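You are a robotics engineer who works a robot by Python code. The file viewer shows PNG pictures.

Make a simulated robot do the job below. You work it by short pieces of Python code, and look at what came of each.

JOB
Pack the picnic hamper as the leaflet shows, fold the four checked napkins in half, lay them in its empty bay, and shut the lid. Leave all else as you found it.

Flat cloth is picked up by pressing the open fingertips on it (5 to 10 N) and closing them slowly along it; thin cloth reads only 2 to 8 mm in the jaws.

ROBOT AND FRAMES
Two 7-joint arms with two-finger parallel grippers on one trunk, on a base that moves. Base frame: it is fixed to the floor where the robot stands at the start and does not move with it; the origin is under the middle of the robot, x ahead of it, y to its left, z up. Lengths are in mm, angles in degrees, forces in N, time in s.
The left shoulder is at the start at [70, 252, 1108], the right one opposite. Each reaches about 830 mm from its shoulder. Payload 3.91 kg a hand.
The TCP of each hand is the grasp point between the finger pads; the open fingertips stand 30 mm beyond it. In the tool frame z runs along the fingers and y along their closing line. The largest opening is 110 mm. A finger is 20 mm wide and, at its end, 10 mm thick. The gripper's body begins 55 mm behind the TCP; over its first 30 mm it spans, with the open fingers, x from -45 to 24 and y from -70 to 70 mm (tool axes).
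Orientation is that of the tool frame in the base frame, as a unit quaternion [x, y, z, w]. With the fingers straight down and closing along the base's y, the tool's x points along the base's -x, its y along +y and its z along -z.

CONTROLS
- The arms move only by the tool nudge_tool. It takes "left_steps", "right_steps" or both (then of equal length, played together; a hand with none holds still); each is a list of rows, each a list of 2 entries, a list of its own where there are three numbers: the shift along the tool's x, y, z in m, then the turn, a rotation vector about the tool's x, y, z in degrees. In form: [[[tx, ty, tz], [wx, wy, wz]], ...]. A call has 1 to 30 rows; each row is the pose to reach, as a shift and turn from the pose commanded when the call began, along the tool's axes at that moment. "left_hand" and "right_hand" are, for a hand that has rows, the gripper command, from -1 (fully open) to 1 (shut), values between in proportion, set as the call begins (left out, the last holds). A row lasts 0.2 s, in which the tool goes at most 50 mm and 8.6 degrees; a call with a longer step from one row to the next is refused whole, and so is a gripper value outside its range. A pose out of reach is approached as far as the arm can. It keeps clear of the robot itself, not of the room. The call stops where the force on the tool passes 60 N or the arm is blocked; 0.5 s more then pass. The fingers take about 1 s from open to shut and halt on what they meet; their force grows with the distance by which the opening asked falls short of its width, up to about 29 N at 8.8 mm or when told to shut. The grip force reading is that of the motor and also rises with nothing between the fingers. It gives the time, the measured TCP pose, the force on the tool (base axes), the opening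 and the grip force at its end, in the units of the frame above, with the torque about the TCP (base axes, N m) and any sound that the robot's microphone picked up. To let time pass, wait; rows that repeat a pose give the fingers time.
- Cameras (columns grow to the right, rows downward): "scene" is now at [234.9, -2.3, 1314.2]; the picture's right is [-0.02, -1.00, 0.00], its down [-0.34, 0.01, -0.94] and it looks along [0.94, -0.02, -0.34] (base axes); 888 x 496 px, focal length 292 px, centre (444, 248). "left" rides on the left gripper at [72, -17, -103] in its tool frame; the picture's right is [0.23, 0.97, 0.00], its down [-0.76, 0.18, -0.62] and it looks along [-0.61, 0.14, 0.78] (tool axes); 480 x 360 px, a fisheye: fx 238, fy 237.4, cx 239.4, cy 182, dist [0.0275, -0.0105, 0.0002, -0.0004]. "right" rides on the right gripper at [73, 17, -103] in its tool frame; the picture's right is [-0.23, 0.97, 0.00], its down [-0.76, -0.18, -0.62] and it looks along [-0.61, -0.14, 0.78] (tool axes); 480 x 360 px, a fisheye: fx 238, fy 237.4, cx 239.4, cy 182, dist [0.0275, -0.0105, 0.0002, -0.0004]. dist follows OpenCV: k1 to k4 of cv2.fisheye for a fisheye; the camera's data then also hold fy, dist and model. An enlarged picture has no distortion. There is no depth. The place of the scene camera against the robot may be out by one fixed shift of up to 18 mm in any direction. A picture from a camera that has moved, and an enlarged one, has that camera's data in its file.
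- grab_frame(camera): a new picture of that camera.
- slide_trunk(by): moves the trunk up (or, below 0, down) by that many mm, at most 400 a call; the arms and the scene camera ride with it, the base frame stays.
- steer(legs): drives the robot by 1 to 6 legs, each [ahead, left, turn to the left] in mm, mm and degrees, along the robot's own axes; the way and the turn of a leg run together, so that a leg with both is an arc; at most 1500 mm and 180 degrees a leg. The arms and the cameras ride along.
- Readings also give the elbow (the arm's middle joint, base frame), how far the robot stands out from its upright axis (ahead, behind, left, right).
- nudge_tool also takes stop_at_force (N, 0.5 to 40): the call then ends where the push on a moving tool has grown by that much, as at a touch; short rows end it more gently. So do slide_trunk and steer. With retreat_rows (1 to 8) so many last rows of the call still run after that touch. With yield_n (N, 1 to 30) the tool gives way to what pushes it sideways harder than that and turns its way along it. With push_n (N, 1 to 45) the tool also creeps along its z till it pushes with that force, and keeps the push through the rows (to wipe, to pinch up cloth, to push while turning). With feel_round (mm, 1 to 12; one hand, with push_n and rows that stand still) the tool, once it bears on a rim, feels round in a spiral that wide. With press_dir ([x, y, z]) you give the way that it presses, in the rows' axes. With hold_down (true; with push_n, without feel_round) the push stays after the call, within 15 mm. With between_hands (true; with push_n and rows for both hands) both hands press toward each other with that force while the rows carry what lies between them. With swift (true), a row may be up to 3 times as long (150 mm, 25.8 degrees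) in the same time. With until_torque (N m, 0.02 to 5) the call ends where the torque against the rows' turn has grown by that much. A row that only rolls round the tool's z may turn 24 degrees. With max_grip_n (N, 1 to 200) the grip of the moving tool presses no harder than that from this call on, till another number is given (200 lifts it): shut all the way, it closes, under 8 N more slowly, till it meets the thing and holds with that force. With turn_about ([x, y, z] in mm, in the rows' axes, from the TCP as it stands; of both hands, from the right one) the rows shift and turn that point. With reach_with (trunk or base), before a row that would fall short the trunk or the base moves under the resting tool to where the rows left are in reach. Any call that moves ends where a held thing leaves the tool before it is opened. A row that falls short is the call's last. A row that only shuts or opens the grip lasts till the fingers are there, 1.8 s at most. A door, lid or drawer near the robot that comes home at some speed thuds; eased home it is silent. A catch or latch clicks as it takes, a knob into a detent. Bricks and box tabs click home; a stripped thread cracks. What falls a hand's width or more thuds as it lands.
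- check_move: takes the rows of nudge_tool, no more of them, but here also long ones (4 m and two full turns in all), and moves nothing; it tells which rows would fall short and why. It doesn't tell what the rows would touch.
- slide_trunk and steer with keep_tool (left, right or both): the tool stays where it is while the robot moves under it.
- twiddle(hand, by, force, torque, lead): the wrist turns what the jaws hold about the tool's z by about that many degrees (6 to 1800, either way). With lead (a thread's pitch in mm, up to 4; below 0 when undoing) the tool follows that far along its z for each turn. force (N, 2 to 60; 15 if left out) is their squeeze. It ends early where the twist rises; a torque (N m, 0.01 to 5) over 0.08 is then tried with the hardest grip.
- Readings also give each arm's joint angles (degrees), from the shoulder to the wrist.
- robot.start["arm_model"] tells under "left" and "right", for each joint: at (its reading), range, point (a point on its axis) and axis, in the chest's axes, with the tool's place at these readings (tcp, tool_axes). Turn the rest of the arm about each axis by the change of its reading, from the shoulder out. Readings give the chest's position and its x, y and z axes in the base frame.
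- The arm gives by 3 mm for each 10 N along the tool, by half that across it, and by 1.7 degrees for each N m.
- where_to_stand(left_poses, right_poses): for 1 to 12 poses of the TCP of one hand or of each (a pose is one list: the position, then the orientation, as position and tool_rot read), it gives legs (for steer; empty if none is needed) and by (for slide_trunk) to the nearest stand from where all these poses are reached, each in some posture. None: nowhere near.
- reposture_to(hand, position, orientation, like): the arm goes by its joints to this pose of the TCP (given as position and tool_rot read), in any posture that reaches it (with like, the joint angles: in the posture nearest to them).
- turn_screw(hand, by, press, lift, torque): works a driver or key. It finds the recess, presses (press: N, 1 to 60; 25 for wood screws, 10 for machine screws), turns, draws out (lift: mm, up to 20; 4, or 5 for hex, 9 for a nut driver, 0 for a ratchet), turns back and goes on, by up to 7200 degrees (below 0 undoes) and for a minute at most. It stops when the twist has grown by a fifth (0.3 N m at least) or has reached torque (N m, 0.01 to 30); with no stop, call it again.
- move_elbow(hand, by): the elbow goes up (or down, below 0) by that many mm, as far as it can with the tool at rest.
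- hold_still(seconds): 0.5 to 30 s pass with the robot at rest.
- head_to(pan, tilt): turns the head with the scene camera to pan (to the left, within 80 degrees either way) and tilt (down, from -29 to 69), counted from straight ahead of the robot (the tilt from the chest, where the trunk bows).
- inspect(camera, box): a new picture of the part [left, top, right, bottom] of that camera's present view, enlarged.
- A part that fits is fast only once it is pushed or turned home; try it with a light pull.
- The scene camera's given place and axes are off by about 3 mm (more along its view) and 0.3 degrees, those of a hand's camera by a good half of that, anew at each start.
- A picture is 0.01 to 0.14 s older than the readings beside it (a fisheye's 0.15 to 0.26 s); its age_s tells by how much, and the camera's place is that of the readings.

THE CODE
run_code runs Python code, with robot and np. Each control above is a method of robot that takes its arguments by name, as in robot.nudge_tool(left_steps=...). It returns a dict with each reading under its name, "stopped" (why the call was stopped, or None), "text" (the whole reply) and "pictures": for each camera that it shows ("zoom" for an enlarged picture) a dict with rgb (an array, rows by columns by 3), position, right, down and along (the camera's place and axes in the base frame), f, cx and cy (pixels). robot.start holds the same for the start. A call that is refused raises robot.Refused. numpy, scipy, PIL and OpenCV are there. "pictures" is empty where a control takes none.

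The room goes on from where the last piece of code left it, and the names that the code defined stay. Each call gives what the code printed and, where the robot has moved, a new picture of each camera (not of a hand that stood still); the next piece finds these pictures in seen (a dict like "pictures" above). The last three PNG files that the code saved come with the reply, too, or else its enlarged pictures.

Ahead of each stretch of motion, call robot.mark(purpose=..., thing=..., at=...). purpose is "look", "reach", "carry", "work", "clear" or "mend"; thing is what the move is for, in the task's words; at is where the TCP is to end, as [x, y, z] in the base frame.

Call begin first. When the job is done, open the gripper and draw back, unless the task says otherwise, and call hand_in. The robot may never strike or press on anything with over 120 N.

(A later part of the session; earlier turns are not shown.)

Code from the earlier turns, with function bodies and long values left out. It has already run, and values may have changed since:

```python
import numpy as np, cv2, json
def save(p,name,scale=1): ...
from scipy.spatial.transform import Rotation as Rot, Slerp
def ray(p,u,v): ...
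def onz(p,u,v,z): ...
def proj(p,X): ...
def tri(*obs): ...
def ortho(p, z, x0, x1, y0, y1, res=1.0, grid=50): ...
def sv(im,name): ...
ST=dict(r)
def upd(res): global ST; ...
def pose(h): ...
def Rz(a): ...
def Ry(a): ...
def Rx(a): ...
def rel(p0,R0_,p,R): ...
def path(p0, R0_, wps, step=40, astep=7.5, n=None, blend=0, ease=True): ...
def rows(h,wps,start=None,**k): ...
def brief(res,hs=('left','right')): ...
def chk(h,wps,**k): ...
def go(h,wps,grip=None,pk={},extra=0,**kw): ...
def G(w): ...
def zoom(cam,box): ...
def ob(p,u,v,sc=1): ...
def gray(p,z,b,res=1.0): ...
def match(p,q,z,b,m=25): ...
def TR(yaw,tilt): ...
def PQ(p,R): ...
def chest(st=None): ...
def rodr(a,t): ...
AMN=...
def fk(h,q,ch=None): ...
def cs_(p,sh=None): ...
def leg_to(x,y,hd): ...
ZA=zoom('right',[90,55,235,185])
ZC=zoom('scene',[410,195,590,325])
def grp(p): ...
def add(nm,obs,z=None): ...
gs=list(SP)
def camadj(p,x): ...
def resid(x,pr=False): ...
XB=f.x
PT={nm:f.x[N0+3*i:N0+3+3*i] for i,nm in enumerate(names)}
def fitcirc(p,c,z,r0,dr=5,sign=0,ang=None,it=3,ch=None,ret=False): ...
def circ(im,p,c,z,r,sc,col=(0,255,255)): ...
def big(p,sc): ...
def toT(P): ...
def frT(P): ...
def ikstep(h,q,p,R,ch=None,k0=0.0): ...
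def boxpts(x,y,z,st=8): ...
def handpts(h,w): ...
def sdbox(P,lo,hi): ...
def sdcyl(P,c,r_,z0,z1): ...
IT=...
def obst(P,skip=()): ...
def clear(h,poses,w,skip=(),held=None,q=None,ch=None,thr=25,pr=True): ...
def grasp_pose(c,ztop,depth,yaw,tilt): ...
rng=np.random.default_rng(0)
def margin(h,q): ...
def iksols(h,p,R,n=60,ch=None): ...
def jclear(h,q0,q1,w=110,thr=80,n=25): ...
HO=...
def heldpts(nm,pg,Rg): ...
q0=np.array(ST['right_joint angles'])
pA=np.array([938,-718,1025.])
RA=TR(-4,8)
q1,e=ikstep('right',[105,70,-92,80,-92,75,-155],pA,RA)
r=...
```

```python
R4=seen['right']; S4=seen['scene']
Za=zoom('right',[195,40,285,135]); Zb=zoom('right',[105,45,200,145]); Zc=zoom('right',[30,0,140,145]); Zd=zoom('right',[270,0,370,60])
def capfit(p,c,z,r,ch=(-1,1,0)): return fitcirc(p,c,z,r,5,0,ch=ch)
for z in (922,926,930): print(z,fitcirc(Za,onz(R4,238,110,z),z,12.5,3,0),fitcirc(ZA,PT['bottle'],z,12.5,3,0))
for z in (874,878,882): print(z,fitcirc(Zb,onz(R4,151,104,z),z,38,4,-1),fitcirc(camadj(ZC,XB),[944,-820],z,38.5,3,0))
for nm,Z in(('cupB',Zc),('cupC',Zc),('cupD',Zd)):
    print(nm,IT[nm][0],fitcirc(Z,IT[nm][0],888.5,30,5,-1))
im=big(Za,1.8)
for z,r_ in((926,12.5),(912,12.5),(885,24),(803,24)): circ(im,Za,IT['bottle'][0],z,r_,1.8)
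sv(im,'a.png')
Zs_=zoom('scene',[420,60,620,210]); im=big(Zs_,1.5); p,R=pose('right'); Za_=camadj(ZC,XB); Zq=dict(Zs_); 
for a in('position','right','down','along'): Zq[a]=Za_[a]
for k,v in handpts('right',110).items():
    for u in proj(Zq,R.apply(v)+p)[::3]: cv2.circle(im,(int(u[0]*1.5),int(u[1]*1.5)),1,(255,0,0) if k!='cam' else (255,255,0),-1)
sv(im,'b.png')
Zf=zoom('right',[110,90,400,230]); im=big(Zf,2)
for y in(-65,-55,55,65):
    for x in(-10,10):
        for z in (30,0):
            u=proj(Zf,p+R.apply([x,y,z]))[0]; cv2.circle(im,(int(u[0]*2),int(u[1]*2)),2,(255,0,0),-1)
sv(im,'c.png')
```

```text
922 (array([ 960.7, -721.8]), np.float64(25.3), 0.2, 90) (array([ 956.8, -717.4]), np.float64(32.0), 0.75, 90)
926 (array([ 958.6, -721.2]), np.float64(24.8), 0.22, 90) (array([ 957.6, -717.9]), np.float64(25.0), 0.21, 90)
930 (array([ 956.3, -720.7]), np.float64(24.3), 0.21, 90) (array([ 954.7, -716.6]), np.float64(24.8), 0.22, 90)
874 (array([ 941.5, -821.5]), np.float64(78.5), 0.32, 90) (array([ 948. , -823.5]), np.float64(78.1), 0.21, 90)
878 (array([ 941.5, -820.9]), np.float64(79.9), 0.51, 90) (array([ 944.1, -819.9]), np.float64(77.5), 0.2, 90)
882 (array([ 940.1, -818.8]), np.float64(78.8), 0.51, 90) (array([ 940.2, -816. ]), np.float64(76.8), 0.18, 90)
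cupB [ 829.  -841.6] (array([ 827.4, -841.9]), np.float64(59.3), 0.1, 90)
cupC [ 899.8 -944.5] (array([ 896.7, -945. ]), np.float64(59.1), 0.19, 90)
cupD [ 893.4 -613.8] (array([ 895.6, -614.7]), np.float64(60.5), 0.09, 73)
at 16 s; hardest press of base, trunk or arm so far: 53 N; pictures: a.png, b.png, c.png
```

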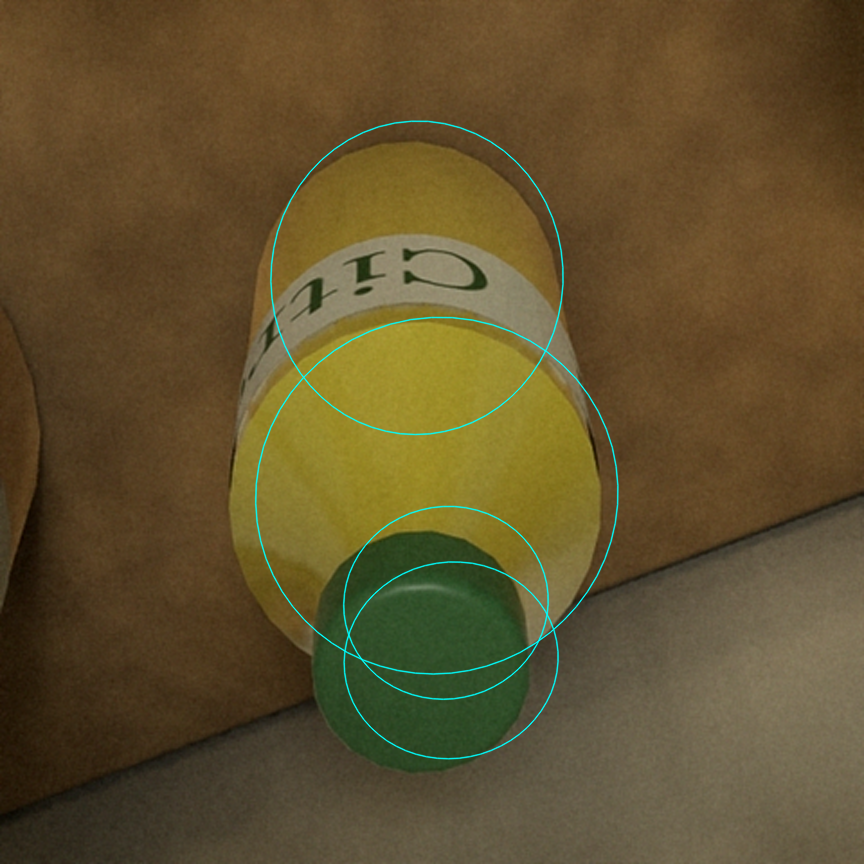

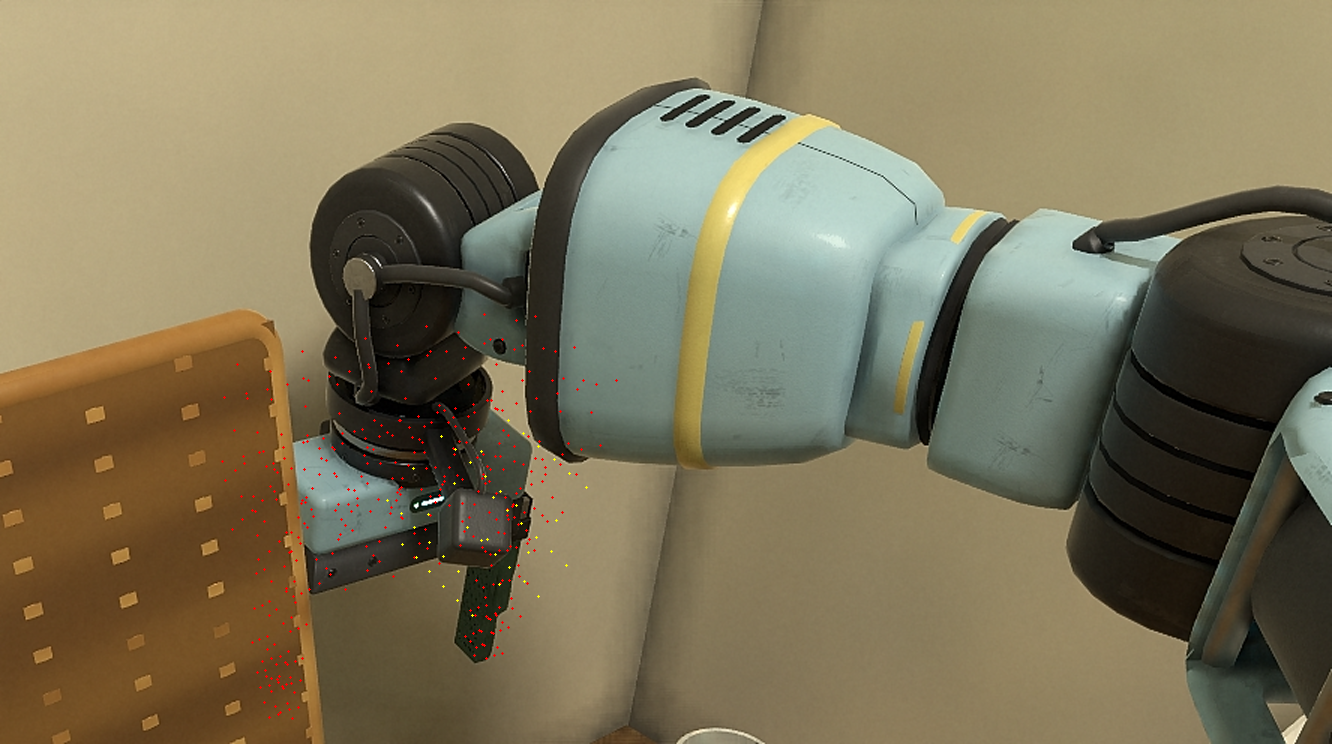

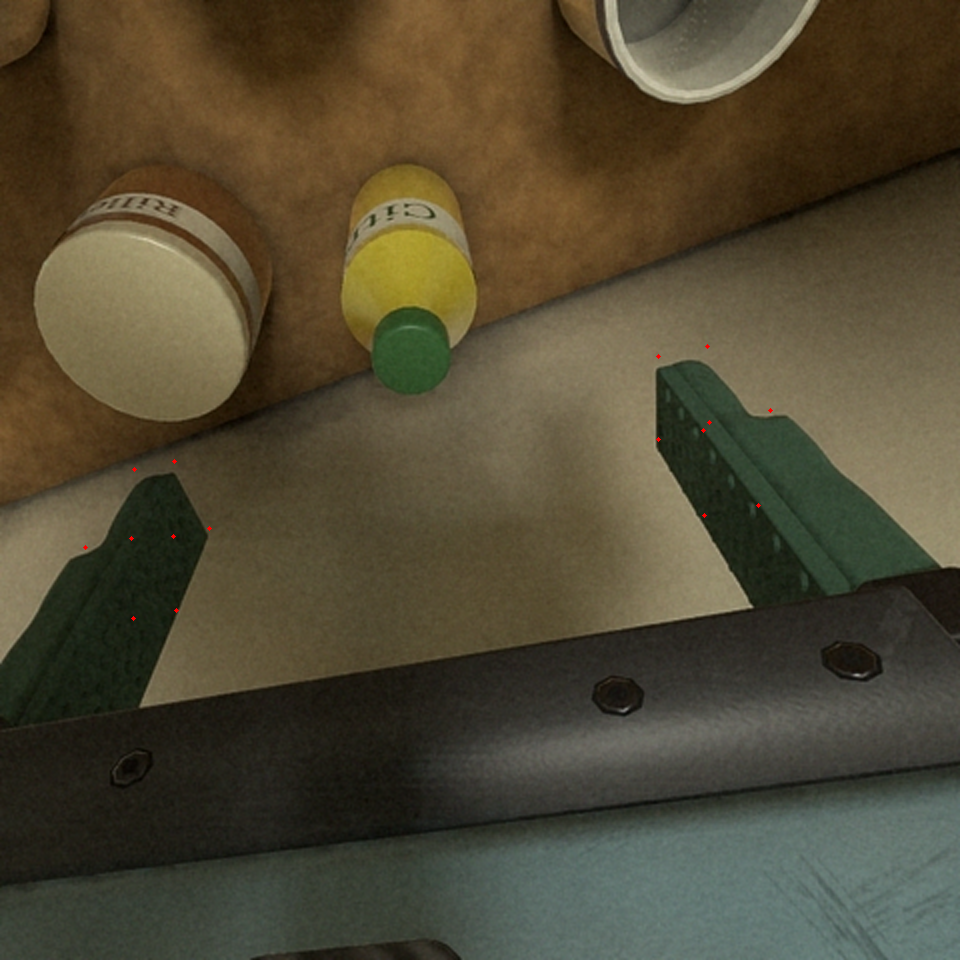

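```python
def handpts(h,w):
    sy=1 if h=='right' else -1
    F=np.vstack([boxpts((-9,9),(w/2,w/2+10),(0,30),5),boxpts((-10,10),(w/2,w/2+16),(-55,0),6)]); F=np.vstack([F,F*[1,-1,1]])
    B=np.vstack([boxpts((-45,24),(-70,70),(-85,-55)),boxpts((-45,30),(-70,70),(-110,-85),10)])
    C=boxpts((55,100),(sy*17-22,sy*17+22),(-135,-88),10)
    return {'fing':F,'body':B,'cam':C}
def armparts(J):
    t=np.linspace(0,1,14)[:,None];d=J[5]-J[3]
    return {'wrist':(J[5]+t*(J[6]-J[5])*1.4,52),'fore':(J[3]+t*d,50),'fore2':(J[3]+(0.52+0.1*t)*d,80),'upper':(J[1]+t*(J[3]-J[1]),68)}
def clear(h,poses,w,skip=(),held=None,q=None,ch=None,thr=25,pr=True):
    q=np.array(ST[h+'_joint angles'] if q is None else q,float);HP=handpts(h,w);best={};emax=0;pp,RR=fk(h,q,ch)[:2];RR=Rot.from_matrix(RR);mm=99;mj=0
    if held is not None: HP['held']=held
    for i,(p,R) in enumerate(poses):
        for p1,R1_ in path(pp,RR,[(p,R)],step=15,astep=4,ease=False): q,e=ikstep(h,q,p1,R1_,ch)
        pp,RR=p,R; emax=max(emax,e); J=fk(h,q,ch)[2]
        mg=np.minimum(q-AMN[h]['rg'][:,0],AMN[h]['rg'][:,1]-q)
        if mg.min()<mm: mm=mg.min();mj=(int(mg.argmin())+1,i)
        if not pr: continue
        parts={k:(R.apply(v)+p,0) for k,v in HP.items()}; parts.update(armparts(J))
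        for k,(P,rad) in parts.items():
            for on,d in obst(P,skip).items():
                v=d.min()-rad
                if v<best.get((k,on),(1e9,))[0]: best[(k,on)]=(round(float(v)),i)
    if pr: print(len(poses),'rows; ik err %.1f'%emax,'margin %.0f'%mm,mj,'q',q.round().astype(int).tolist(),'elbow',J[3].round().tolist(),{k[0]+'/'+k[1]:v for k,v in sorted(best.items(),key=lambda kv:kv[1]) if v[0]<thr})
    return q
IT['bottle'][0]=np.array([959,-721.])
pg,Rg=grasp_pose(IT['bottle'][0],925,13,-4,8); print(pg)
q=clear('right',path(*pose('right'),[(pg,Rg)]),50,skip=['bottle'])
pp,Rp=grasp_pose(HO['bottle'],925+7,13,5,8)
HB=heldpts('bottle',pg,Rg)
wp=[(pg+[-5,0,110],Rg),([830,-760,1110],Rg),([690,-720,1115],Rg),([668,-600,1112],Rp),(pp+[0,0,135],Rp),(pp+[0,0,50],Rp)]
q=clear('right',path(pg,Rg,wp,blend=30),25,skip=['bottle'],q=q,held=HB,thr=40)
robot.mark(purpose="reach",thing="lemon bottle",at=list(pg))
go('right',[(pg,Rg)],grip=G(50),pk=dict(step=22))
Za=zoom('right',[190,70,300,190]);p,R=pose('right');print(fitcirc(Za,[959,-721],925,12.5,3,0)); im=big(Za,1.5); circ(im,Za,IT['bottle'][0],925,12.5,1.5); sv(im,'a.png')
```

```text
[ 955.74626768 -720.77247687  941.70804206]
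4 rows; ik err 0.1 margin 12 (7, 3) q [100, 63, -97, 63, -90, 70, -160] elbow [631.0, -767.0, 1194.0] {'body/walls': (17, 3)}
18 rows; ik err 0.2 margin 1 (4, 16) q [109, 78, -99, 143, -104, 83, -105] elbow [565.0, -823.0, 1216.0] {'held/hR': (4, 14), 'body/walls': (18, 0), 'held/plate': (19, 17), 'held/hB': (22, 17), 'held/table': (24, 0), 'fing/hR': (26, 17), 'wrist/walls': (29, 0), 'held/lid': (29, 17), 'held/cream': (36, 1), 'held/walls': (39, 0)}
t=17.4 stopped=None
 right p=[955.4, -721.0, 941.3] q=[0.034, 0.997, -0.003, 0.072] F=[0.0, -0.2, -0.2] T=[0.02, -0.01, -0.01] open=49.9 gf=0.0
   j=[99.3, 63.3, -95.2, 63.6, -90.6, 70.1, -160.1] elbow=[630.0, -769.0, 1192.8] 
   right joints allow a turn about the tool's z of: [330.0, -10.0] | hardest press of base, trunk or arm so far: 53 N
(array([ 956.3, -721.6]), np.float64(24.8), 0.18, 90)
at 17 s; hardest press of base, trunk or arm so far: 53 N; pictures: scene, right, a.png
```

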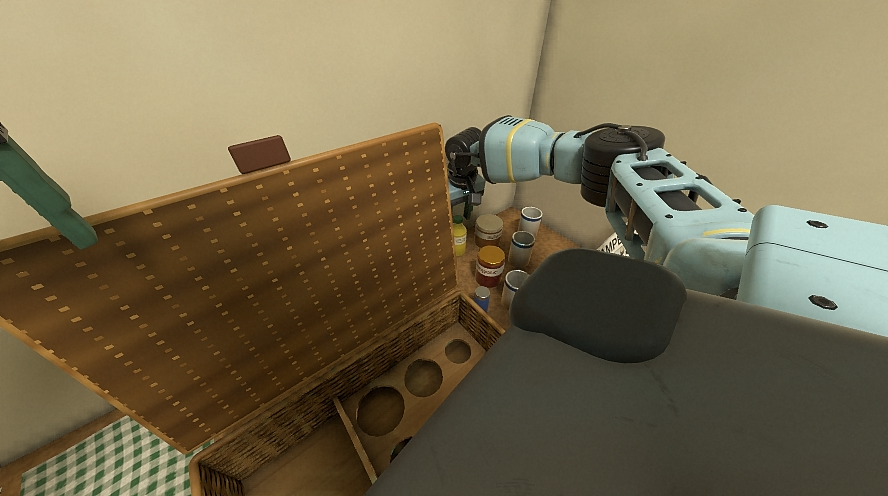

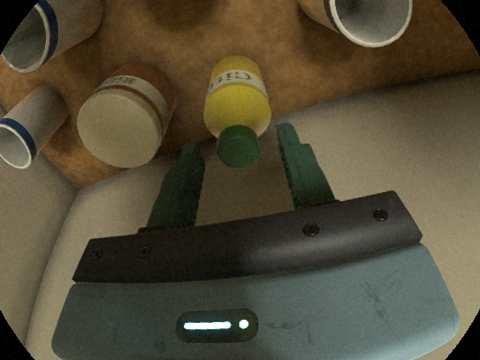

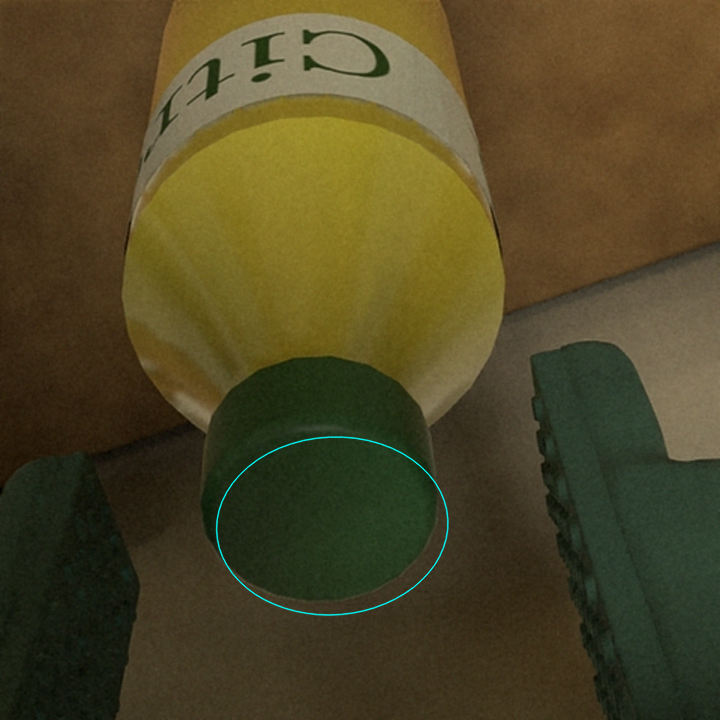

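```python
HOLD=[[[0,0,0],[0,0,0]]]
robot.mark(purpose="reach",thing="lemon bottle",at=list(pg))
res=upd(robot.nudge_tool(right_steps=HOLD,right_hand=1,max_grip_n=26)); brief(res,('right',))
IT['bottle'][0]=np.array([956.3,-721.2])
p,R=pose('right'); offB=R.inv().apply(np.r_[IT['bottle'][0],803]-p); upB=R.inv().apply([0,0,1]); print(offB)
Zg=zoom('right',[190,40,300,180]); ZgB=Zg
Rp=Rz(9)*R
def tcp_for(off,R,c,z): return np.r_[c[:2],z]-R.apply(off)
Ru=Rz(5)*Ry(5)*Rz(-5)*Rp
ph=tcp_for(offB,Rp,HO['bottle']+[0,2],865)
wp=[(p+[-8,0,110],R),([830,-760,1110],R),([700,-720,1120],R),([672,-600,1118],Ru),(ph+[4,8,95],Ru),(ph,Rp)]
clear('right',path(p,R,wp,blend=25),25,skip=['bottle'],held=heldpts('bottle',p,R),thr=40); c=chk('right',wp,blend=25)
```

```text
t=18.7 stopped=None
 right p=[955.3, -720.9, 941.3] q=[0.034, 0.997, -0.003, 0.072] F=[0.1, 0.2, 0.1] T=[0.0, 0.01, -0.01] open=25.0 gf=25.7
   j=[99.3, 63.3, -95.2, 63.7, -90.7, 70.1, -160.1] elbow=[630.0, -769.0, 1192.8] 
   right joints allow a turn about the tool's z of: [330.0, -10.0] | hardest press of base, trunk or arm so far: 53 N
[ 1.88690253e+01 -8.09576172e-02  1.37010705e+02]
18 rows; ik err 0.2 margin 1 (4, 17) q [107, 78, -97, 143, -103, 84, -105] elbow [567.0, -822.0, 1215.0] {'held/hR': (14, 17), 'body/walls': (20, 0), 'held/hB': (21, 17), 'held/plate': (24, 17), 'held/table': (25, 0), 'held/lid': (29, 17), 'wrist/walls': (31, 0), 'fing/hR': (31, 17), 'held/cream': (36, 1)}
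18 rows: every row is in reach
at 19 s; hardest press of base, trunk or arm so far: 53 N; pictures: scene, right, 120_zoom.png
```

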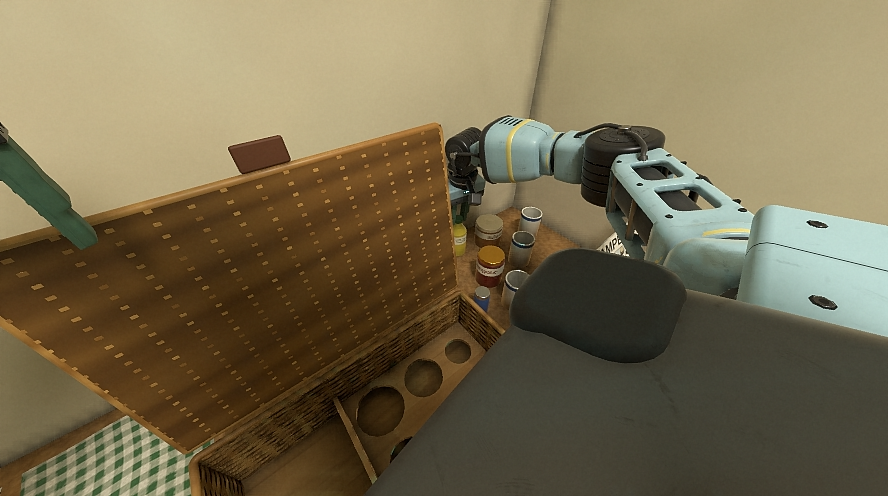

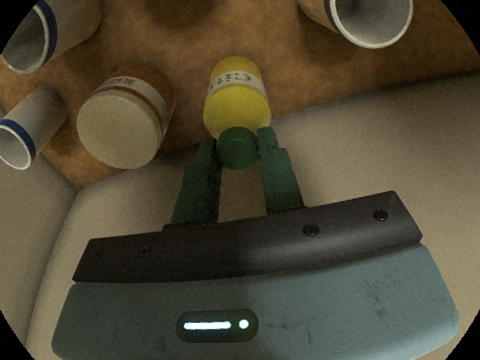

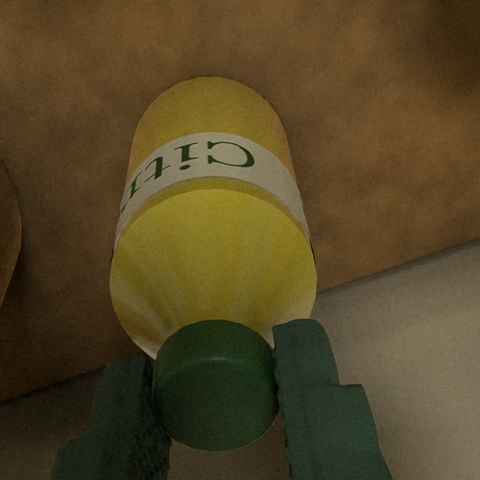

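```python
robot.mark(purpose="carry",thing="lemon bottle to the back right hole",at=list(ph))
go('right',wp,pk=dict(blend=25,step=38))
Zh=zoom('right',[150,0,400,150]); 
Zg=zoom('right',[190,40,300,180])
def fit_holes(Z,keys,z=841):
    D={'bottle':53.5,'gold':72,'cream':82,'S':39.3,'MR':63.5,'ML':63,'FR':63,'FL':63};o={}
    for k in keys:
        try: o[k]=fitcirc(Z,HO[k],z,D[k]/2,7,sign=1); print(k,HO[k],o[k],(o[k][0]-HO[k]).round(1))
        except Exception as e: print(k,'fail')
    return o
fit_holes(Zh,['gold','cream'])
im=big(Zh,2)
for k,r_ in(('bottle',26.7),('gold',36),('cream',41),('MR',31.7),('S',19.6)): circ(im,Zh,HO[k],841,r_,2)
p,R=pose('right');b=p+R.apply(offB);circ(im,Zh,b,b[2],24.5,2,(255,0,0));sv(im,'a.png')
im=big(Zg,2);circ(im,Zg,HO['bottle'],841,26.7,2);circ(im,Zg,b,b[2],24.5,2,(255,0,0));sv(im,'b.png')
```

```text
t=22.9 stopped=None
 right p=[677.8, -523.6, 1002.8] q=[-0.048, 0.996, 0.002, 0.069] F=[0.1, 0.2, -2.3] T=[-0.01, 0.02, -0.01] open=25.0 gf=25.9
   j=[107.4, 77.7, -97.2, 142.2, -102.8, 83.9, -105.1] elbow=[566.9, -820.9, 1215.9] 
   right joints allow a turn about the tool's z of: [270.0, -60.0] | hardest press of base, trunk or arm so far: 53 N
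gold [ 670.6 -441. ] (array([ 668.5, -445.1]), np.float64(68.9), 0.37, 90) [-2.1 -4.1]
cream [ 662.8 -351.4] (array([ 663.3, -354.1]), np.float64(81.9), 0.24, 90) [ 0.5 -2.7]
at 23 s; hardest press of base, trunk or arm so far: 53 N; pictures: scene, right, a.png, b.png
```

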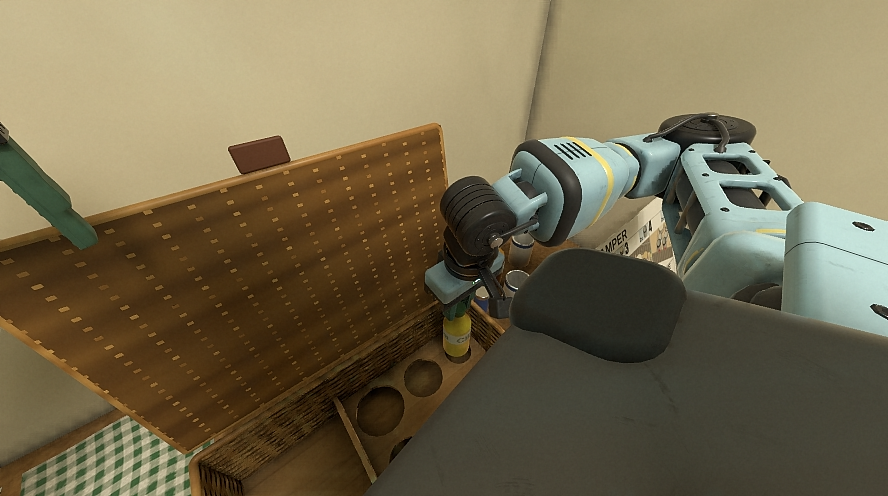

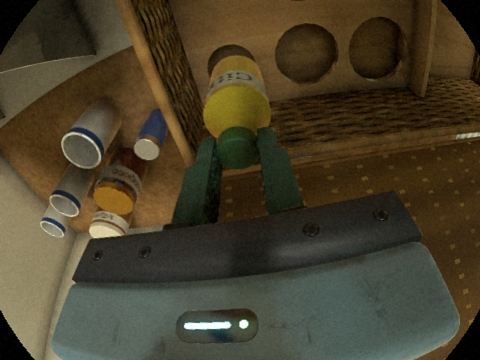

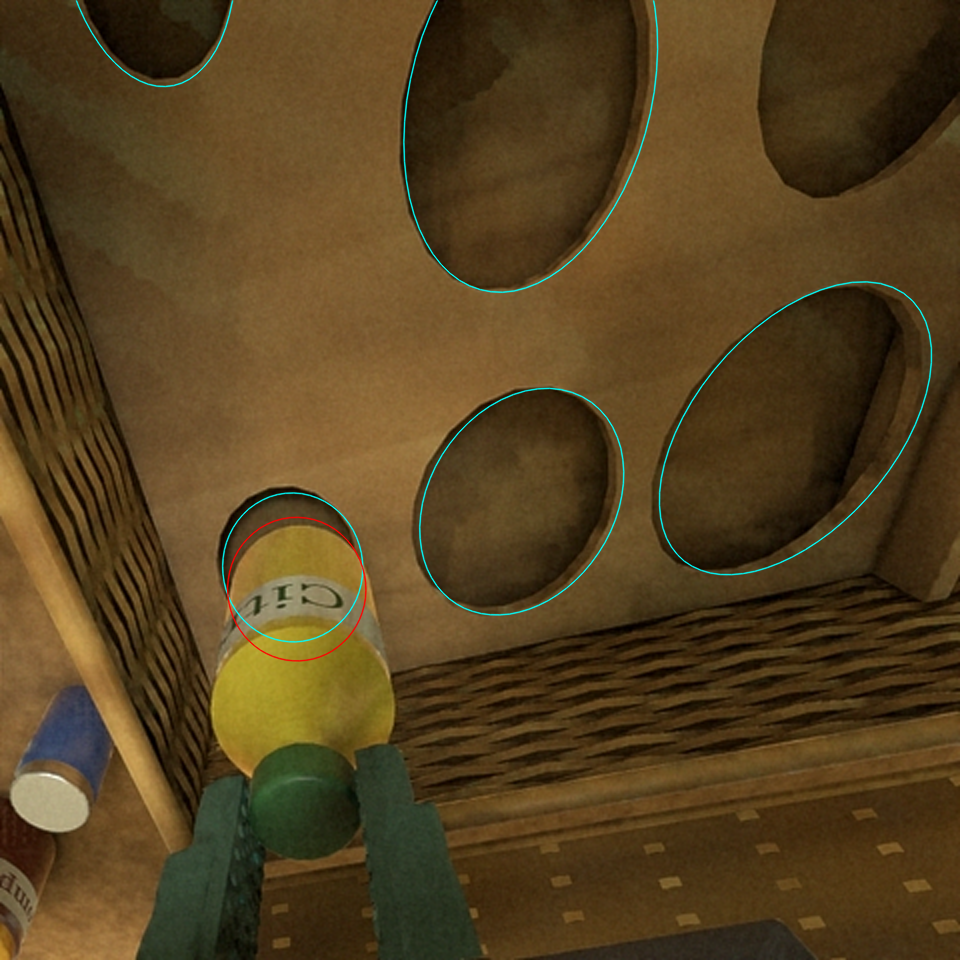

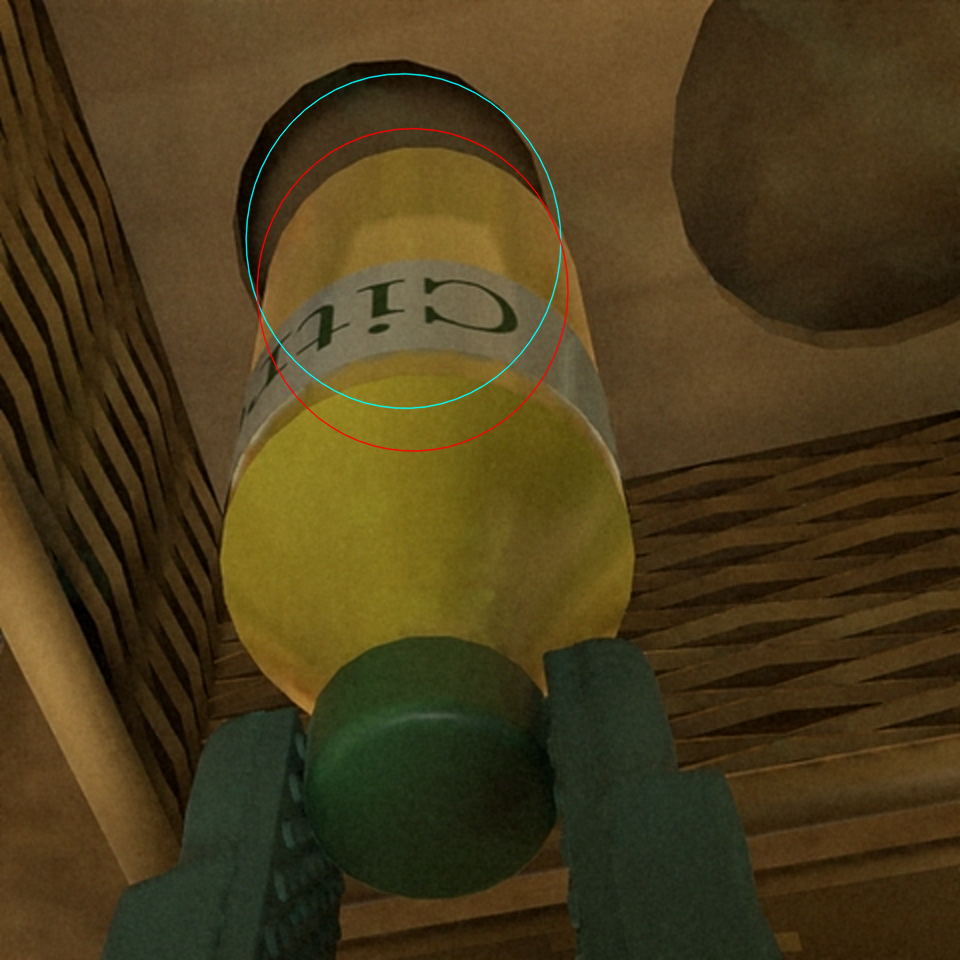

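```python
def sadj(Z):
    Zq=dict(Z); h_=ST['robot x, y, heading'][2]; k=gs.index('S3'); d=XB[3+6*k:9+6*k]
    Zq['position']=Z['position']+Rz(h_).apply(XB[:3])+d[:3]; Rr=Rot.from_rotvec(d[3:],degrees=True)
    for a in('right','down','along'): Zq[a]=Rr.apply(Z[a])
    return Zq
hb=fitcirc(Zg,HO['bottle'],841,26.7,4,1,ang=np.arange(120,280,3)); print('hole',hb)
for z in (862,865,868,871): print('base',z,fitcirc(Zg,b+[2,0,0],z,24,3,0,ang=np.arange(125,250,3),ch=(1,0.5,-1.5)))
for z in (940,945,950): print('shoulder',z,fitcirc(Zg,b,z,24.5,3,0,ch=(1,0.5,-1.5)))
for z in (982,987): print('cap',z,fitcirc(Zg,b,z,12.5,2,0,ang=np.arange(-60,60,3),ch=(1,0,0)))
print(b)
Zs_=sadj(zoom('scene',[395,295,515,405])); im=big(Zs_,2)
for k,r_ in(('bottle',26.7),('gold',36)): circ(im,Zs_,HO[k],841,r_,2)
circ(im,Zs_,b,b[2],24.5,2,(255,0,0));circ(im,Zs_,b,b[2]+80,24.5,2,(255,0,0));sv(im,'a.png')
```

```text
hole (array([ 676.5, -527.1]), np.float64(52.7), 0.1, 54)
base 862 (array([ 682.4, -523.1]), np.float64(51.0), 0.09, 42)
base 865 (array([ 681.2, -523. ]), np.float64(50.4), 0.05, 42)
base 868 (array([ 680. , -522.9]), np.float64(49.7), 0.05, 42)
base 871 (array([ 678.8, -522.8]), np.float64(49.0), 0.09, 42)
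shoulder 940 (array([ 679.8, -523.9]), np.float64(50.2), 0.39, 90)
shoulder 945 (array([ 676.8, -523.6]), np.float64(48.5), 0.35, 90)
shoulder 950 (array([ 674.1, -523.3]), np.float64(47.1), 0.35, 90)
cap 982 (array([ 675.8, -525.1]), np.float64(31.4), 0.63, 40)
cap 987 (array([ 679.7, -524.5]), np.float64(24.6), 0.11, 40)
[ 678.02837269 -524.02646337  864.4969054 ]
at 23 s; hardest press of base, trunk or arm so far: 53 N; pictures: a.png
```

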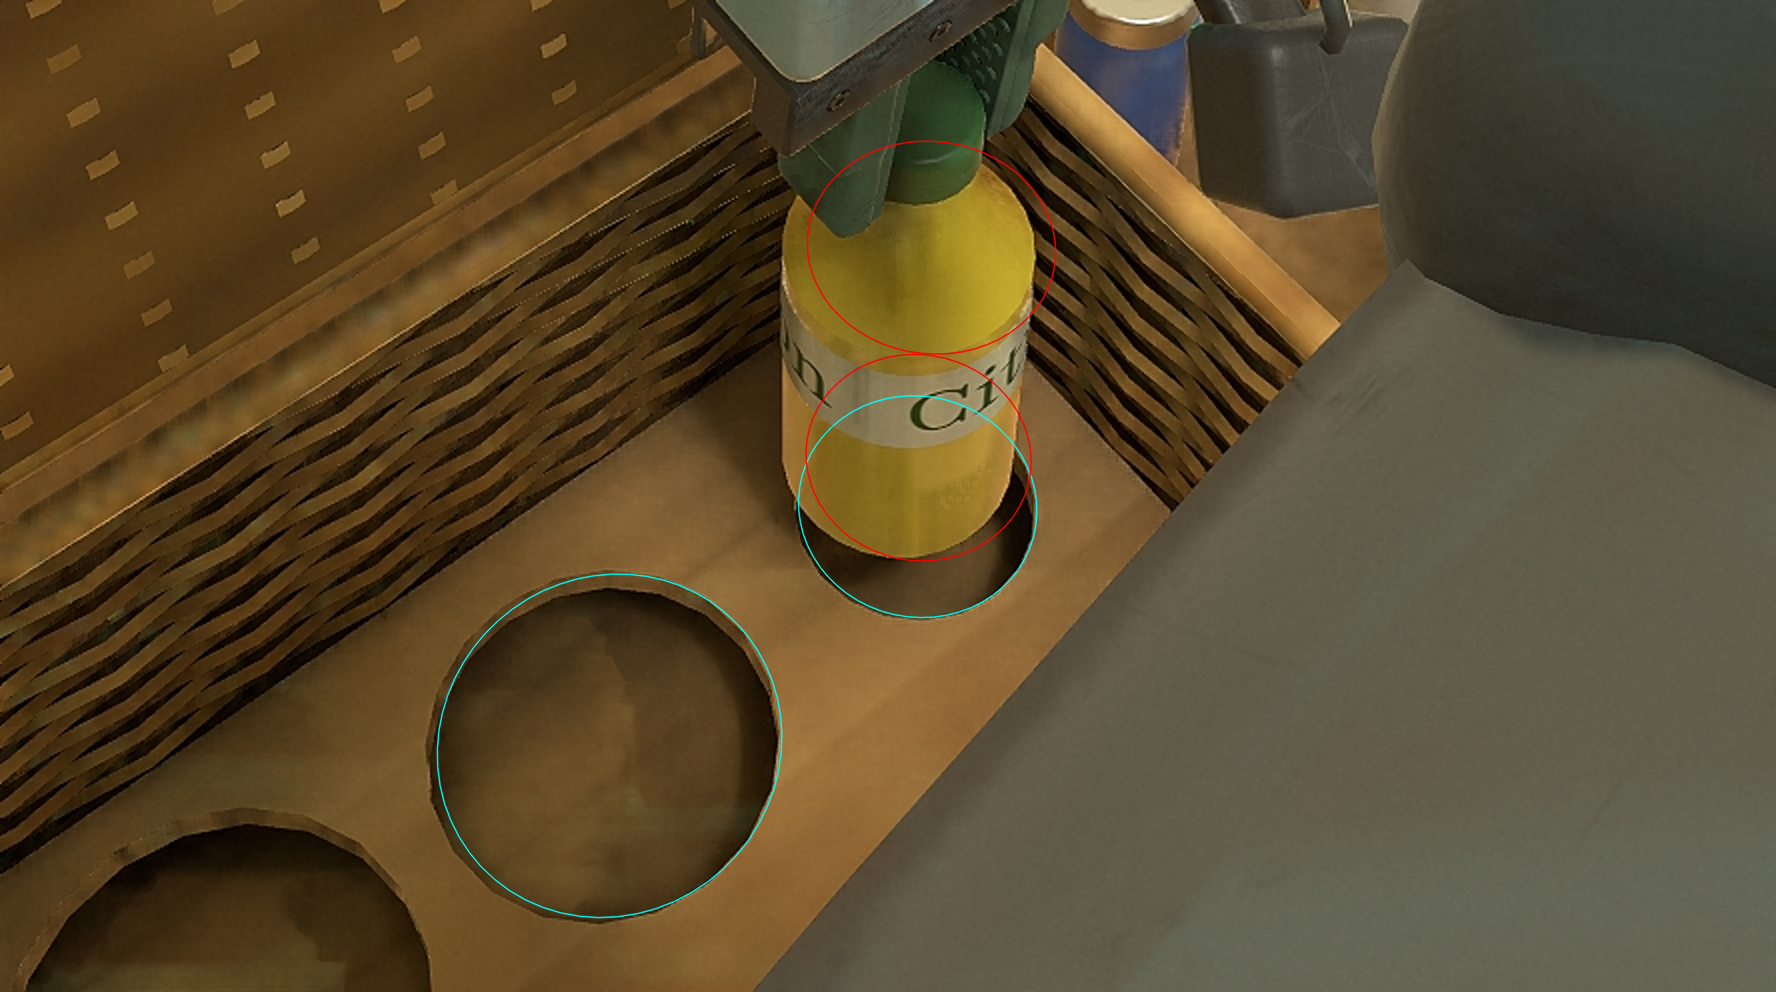

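```python
p,R=pose('right'); p1=p+[-3,-3.9,-14]; p2=p1.copy(); p2[2]=940
robot.mark(purpose="carry",thing="lemon bottle into its hole",at=list(p2+[0,0,8]))
rw=[rel(p,R,p1,R)]+[rel(p,R,np.r_[p1[:2],z],R) for z in np.linspace(p1[2],p2[2],11)[1:]]
res=upd(robot.nudge_tool(right_steps=rw,stop_at_force=4)); brief(res,('right',))
```

```text
t=26.1 stopped=stopped in row 11 (right hand): the force on the tool changed by as much as was asked; the commanded pose now lies on the row's line, as far along as the tool got
 right p=[675.3, -527.5, 946.6] q=[-0.047, 0.997, 0.001, 0.069] F=[0.0, 0.2, -2.6] T=[-0.02, -0.01, -0.01] open=25.0 gf=25.6
   j=[99.0, 77.1, -101.4, 140.5, -113.6, 77.7, -103.9] elbow=[568.1, -820.1, 1199.0] 
   right joints allow a turn about the tool's z of: [270.0, -70.0] | hardest press of base, trunk or arm so far: 53 N | stopped in row 11 (right hand): the force on the tool changed by as much as was asked; the commanded pose now lies on the row's line, as far along as the tool got
at 26 s; hardest press of base, trunk or arm so far: 53 N; pictures: scene, right
```

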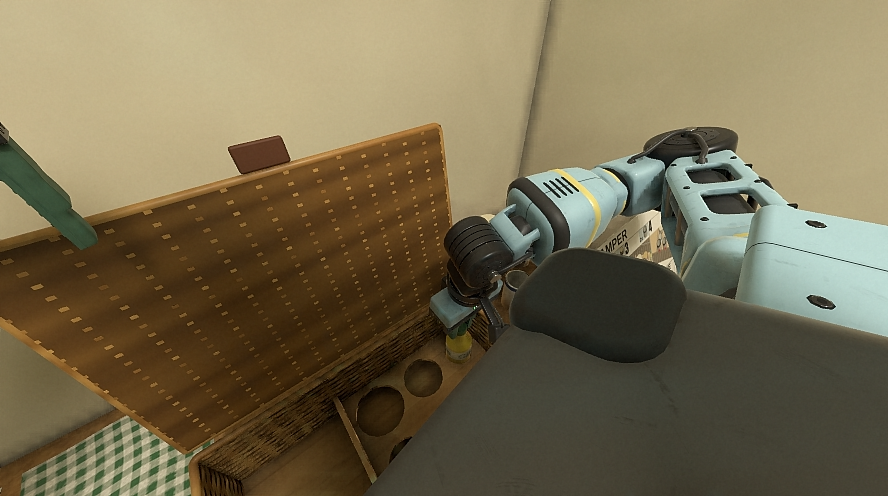

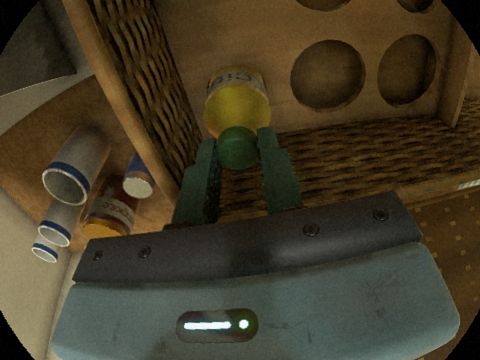

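```python
IT['bottle'][0]=HO['bottle'].copy(); IT['bottle'][2]=931
def go_open(h,wps,grip,pk={},**kw):
    rw=HOLD+rows(h,wps,**pk); res=upd(robot.nudge_tool(**{h+'_steps':rw,h+'_hand':grip},**kw)); brief(res,(h,)); return res
p,R=pose('right')
pg,Rg=grasp_pose(IT['gold'][0],892,30,-12,8)
wp=[(p+[2,0,62],TR(5,5)),([690,-660,1035],TR(-3,4)),(pg+[-12,2,95],Rg)]
q=clear('right',path(p,R,wp,blend=15),36,skip=['bottle'],thr=40); c=chk('right',wp,blend=15)
q=clear('right',[(pg,Rg)],92,skip=['gold'],q=q,thr=40)
if 'every row' in c['text']:
    robot.mark(purpose="clear",thing="lemon bottle, then on to the compote jar",at=list(wp[-1][0]))
    go_open('right',wp,G(36),pk=dict(blend=15))
    Za=zoom('right',[170,30,310,170]); print(fitcirc(Za,IT['gold'][0],892,32.4,5,-1))
    im=big(Za,1.5);circ(im,Za,IT['gold'][0],892,32.4,1.5);circ(im,Za,IT['gold'][0],803,34.3,1.5);sv(im,'a.png')
```

```text
10 rows; ik err 0.1 margin 3 (4, 0) q [106, 89, -97, 105, -98, 77, -136] elbow [508.0, -851.0, 1214.0] {'fing/hR': (5, 0), 'fore2/leaflet': (30, 0), 'body/lid': (35, 0), 'fing/hB': (36, 0), 'cam/leaflet': (36, 3)}
10 rows: every row is in reach
1 rows; ik err 0.0 margin 37 (7, 0) q [98, 83, -104, 98, -101, 62, -135] elbow [538.0, -838.0, 1200.0] {'fore2/leaflet': (14, 0), 'fing/cupB': (25, 0)}
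t=29.1 stopped=None
 right p=[809.1, -724.3, 987.2] q=[0.105, 0.992, -0.007, 0.071] F=[0.0, -0.2, -0.2] T=[0.02, -0.01, -0.01] open=36.0 gf=0.0
   j=[99.9, 89.3, -90.6, 105.6, -97.8, 77.0, -135.5] elbow=[506.9, -852.1, 1214.2] 
   right joints allow a turn about the tool's z of: [300.0, -30.0] | hardest press of base, trunk or arm so far: 53 N
(array([ 823.5, -730. ]), np.float64(64.5), 0.22, 90)
at 29 s; hardest press of base, trunk or arm so far: 53 N; pictures: scene, right, a.png
```

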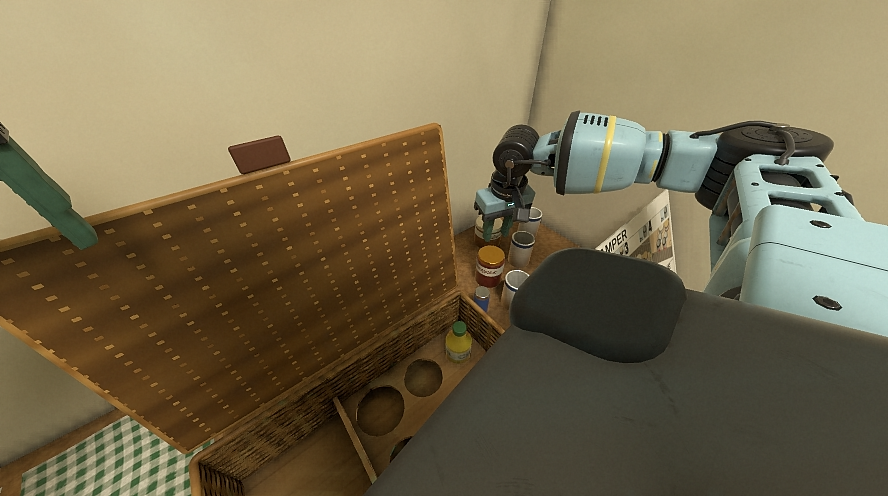

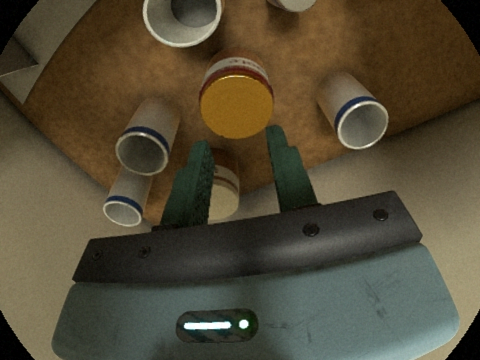

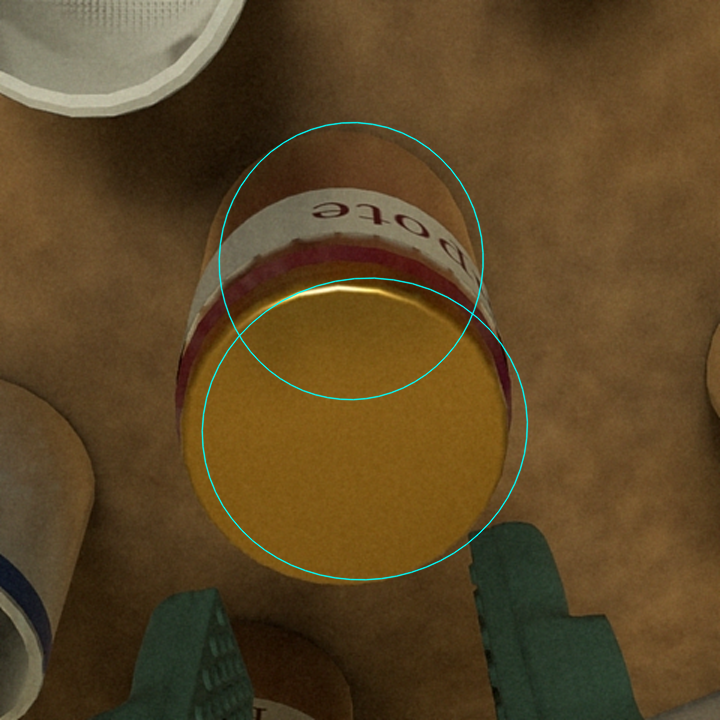

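```python
IT['gold'][0]=np.array([823.5,-730.])
pg,Rg=grasp_pose(IT['gold'][0],892,30,-10,6)
p,R=pose('right')
wp=[(pg+[-3,0,50],Rg),(pg,Rg)]
q=clear('right',path(p,R,wp,step=18,blend=10),90,skip=['gold'],thr=40)
robot.mark(purpose="reach",thing="compote jar",at=list(pg))
go('right',wp,grip=G(90),pk=dict(step=17,blend=10))
res=upd(robot.nudge_tool(right_steps=HOLD,right_hand=1,max_grip_n=28)); brief(res,('right',))
Zg=zoom('right',[150,40,330,210]); ft=fitcirc(Zg,IT['gold'][0],892,32.4,5,-1); print(ft)
im=big(Zg,1.8);circ(im,Zg,IT['gold'][0],892,32.4,1.8);circ(im,Zg,IT['gold'][0],803,34.3,1.8);sv(im,'a.png')
```

```text
7 rows; ik err 0.2 margin 32 (7, 3) q [92, 83, -97, 96, -98, 64, -140] elbow [538.0, -837.0, 1196.0] {'fore2/leaflet': (15, 6), 'fing/cupB': (21, 6), 'fore/leaflet': (39, 6)}
t=31.0 stopped=None
 right p=[821.7, -729.6, 891.9] q=[0.089, 0.995, -0.003, 0.054] F=[-0.1, 0.0, -0.3] T=[0.0, -0.01, -0.01] open=90.4 gf=0.1
   j=[96.1, 82.7, -102.3, 95.7, -98.0, 62.7, -139.2] elbow=[539.2, -837.1, 1200.0] 
   right joints allow a turn about the tool's z of: [310.0, -30.0] | hardest press of base, trunk or arm so far: 53 N
t=32.0 stopped=None
 right p=[821.9, -729.4, 891.8] q=[0.089, 0.995, -0.003, 0.054] F=[0.0, 0.2, -0.2] T=[-0.01, -0.01, -0.02] open=68.9 gf=28.6
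   j=[96.0, 82.7, -102.3, 95.7, -98.1, 62.7, -139.1] elbow=[539.2, -837.1, 1200.0] 
   right joints allow a turn about the tool's z of: [310.0, -30.0] | hardest press of base, trunk or arm so far: 53 N
(array([ 823.4, -730.9]), np.float64(65.1), 0.2, 90)
at 32 s; hardest press of base, trunk or arm so far: 53 N; pictures: scene, right, a.png
```

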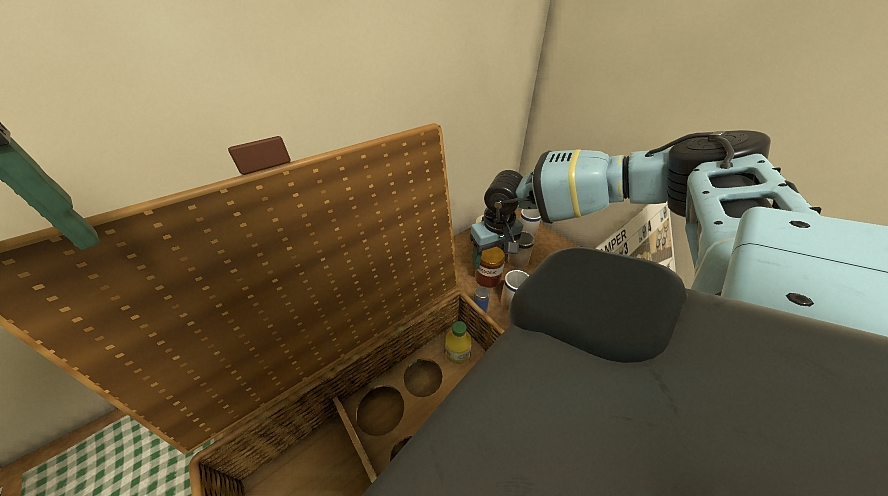

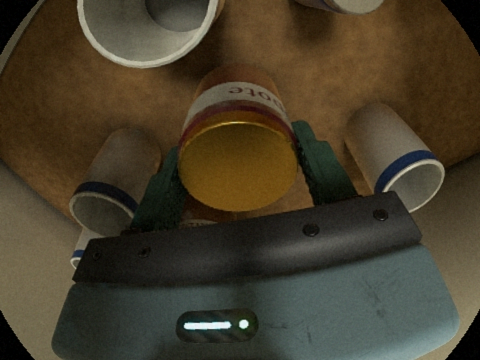

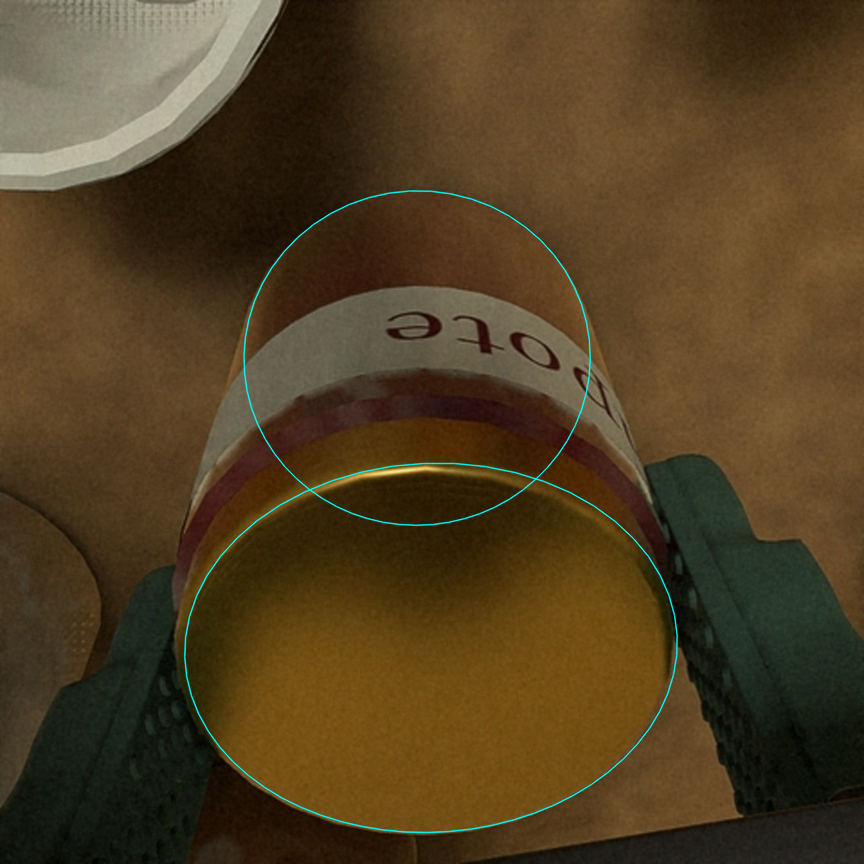

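```python
IT['gold'][0]=np.array([823.5,-730.3])
p,R=pose('right'); off=R.inv().apply(np.r_[IT['gold'][0],803]-p); HP_=heldpts('gold',p,R)
Rp=Rz(15)*R; Ru=Rz(5)*Ry(4)*Rz(-5)*Rp
ph=tcp_for(off,Rp,HO['gold']+[-2,-2],862)
wp=[(p+[-5,0,125],R),([700,-700,1068],R),([668,-590,1068],Ru),(np.r_[ph[:2]+[-3,-10],1062],Ru),(ph,Rp)]
clear('right',path(p,R,wp,blend=22),69,skip=['gold'],held=HP_,thr=30); c=chk('right',wp,blend=22)
```

```text
17 rows; ik err 0.2 margin 3 (4, 11) q [98, 59, -98, 138, -111, 83, -89] elbow [645.0, -750.0, 1186.0] {'fing/bottle': (15, 15), 'held/hB': (15, 16), 'held/bottle': (21, 14), 'held/plate': (21, 16), 'held/lid': (22, 16), 'held/table': (24, 0), 'fore2/leaflet': (25, 0), 'held/cupA': (29, 1)}
17 rows: every row is in reach
at 32 s; hardest press of base, trunk or arm so far: 53 N; pictures: scene
```

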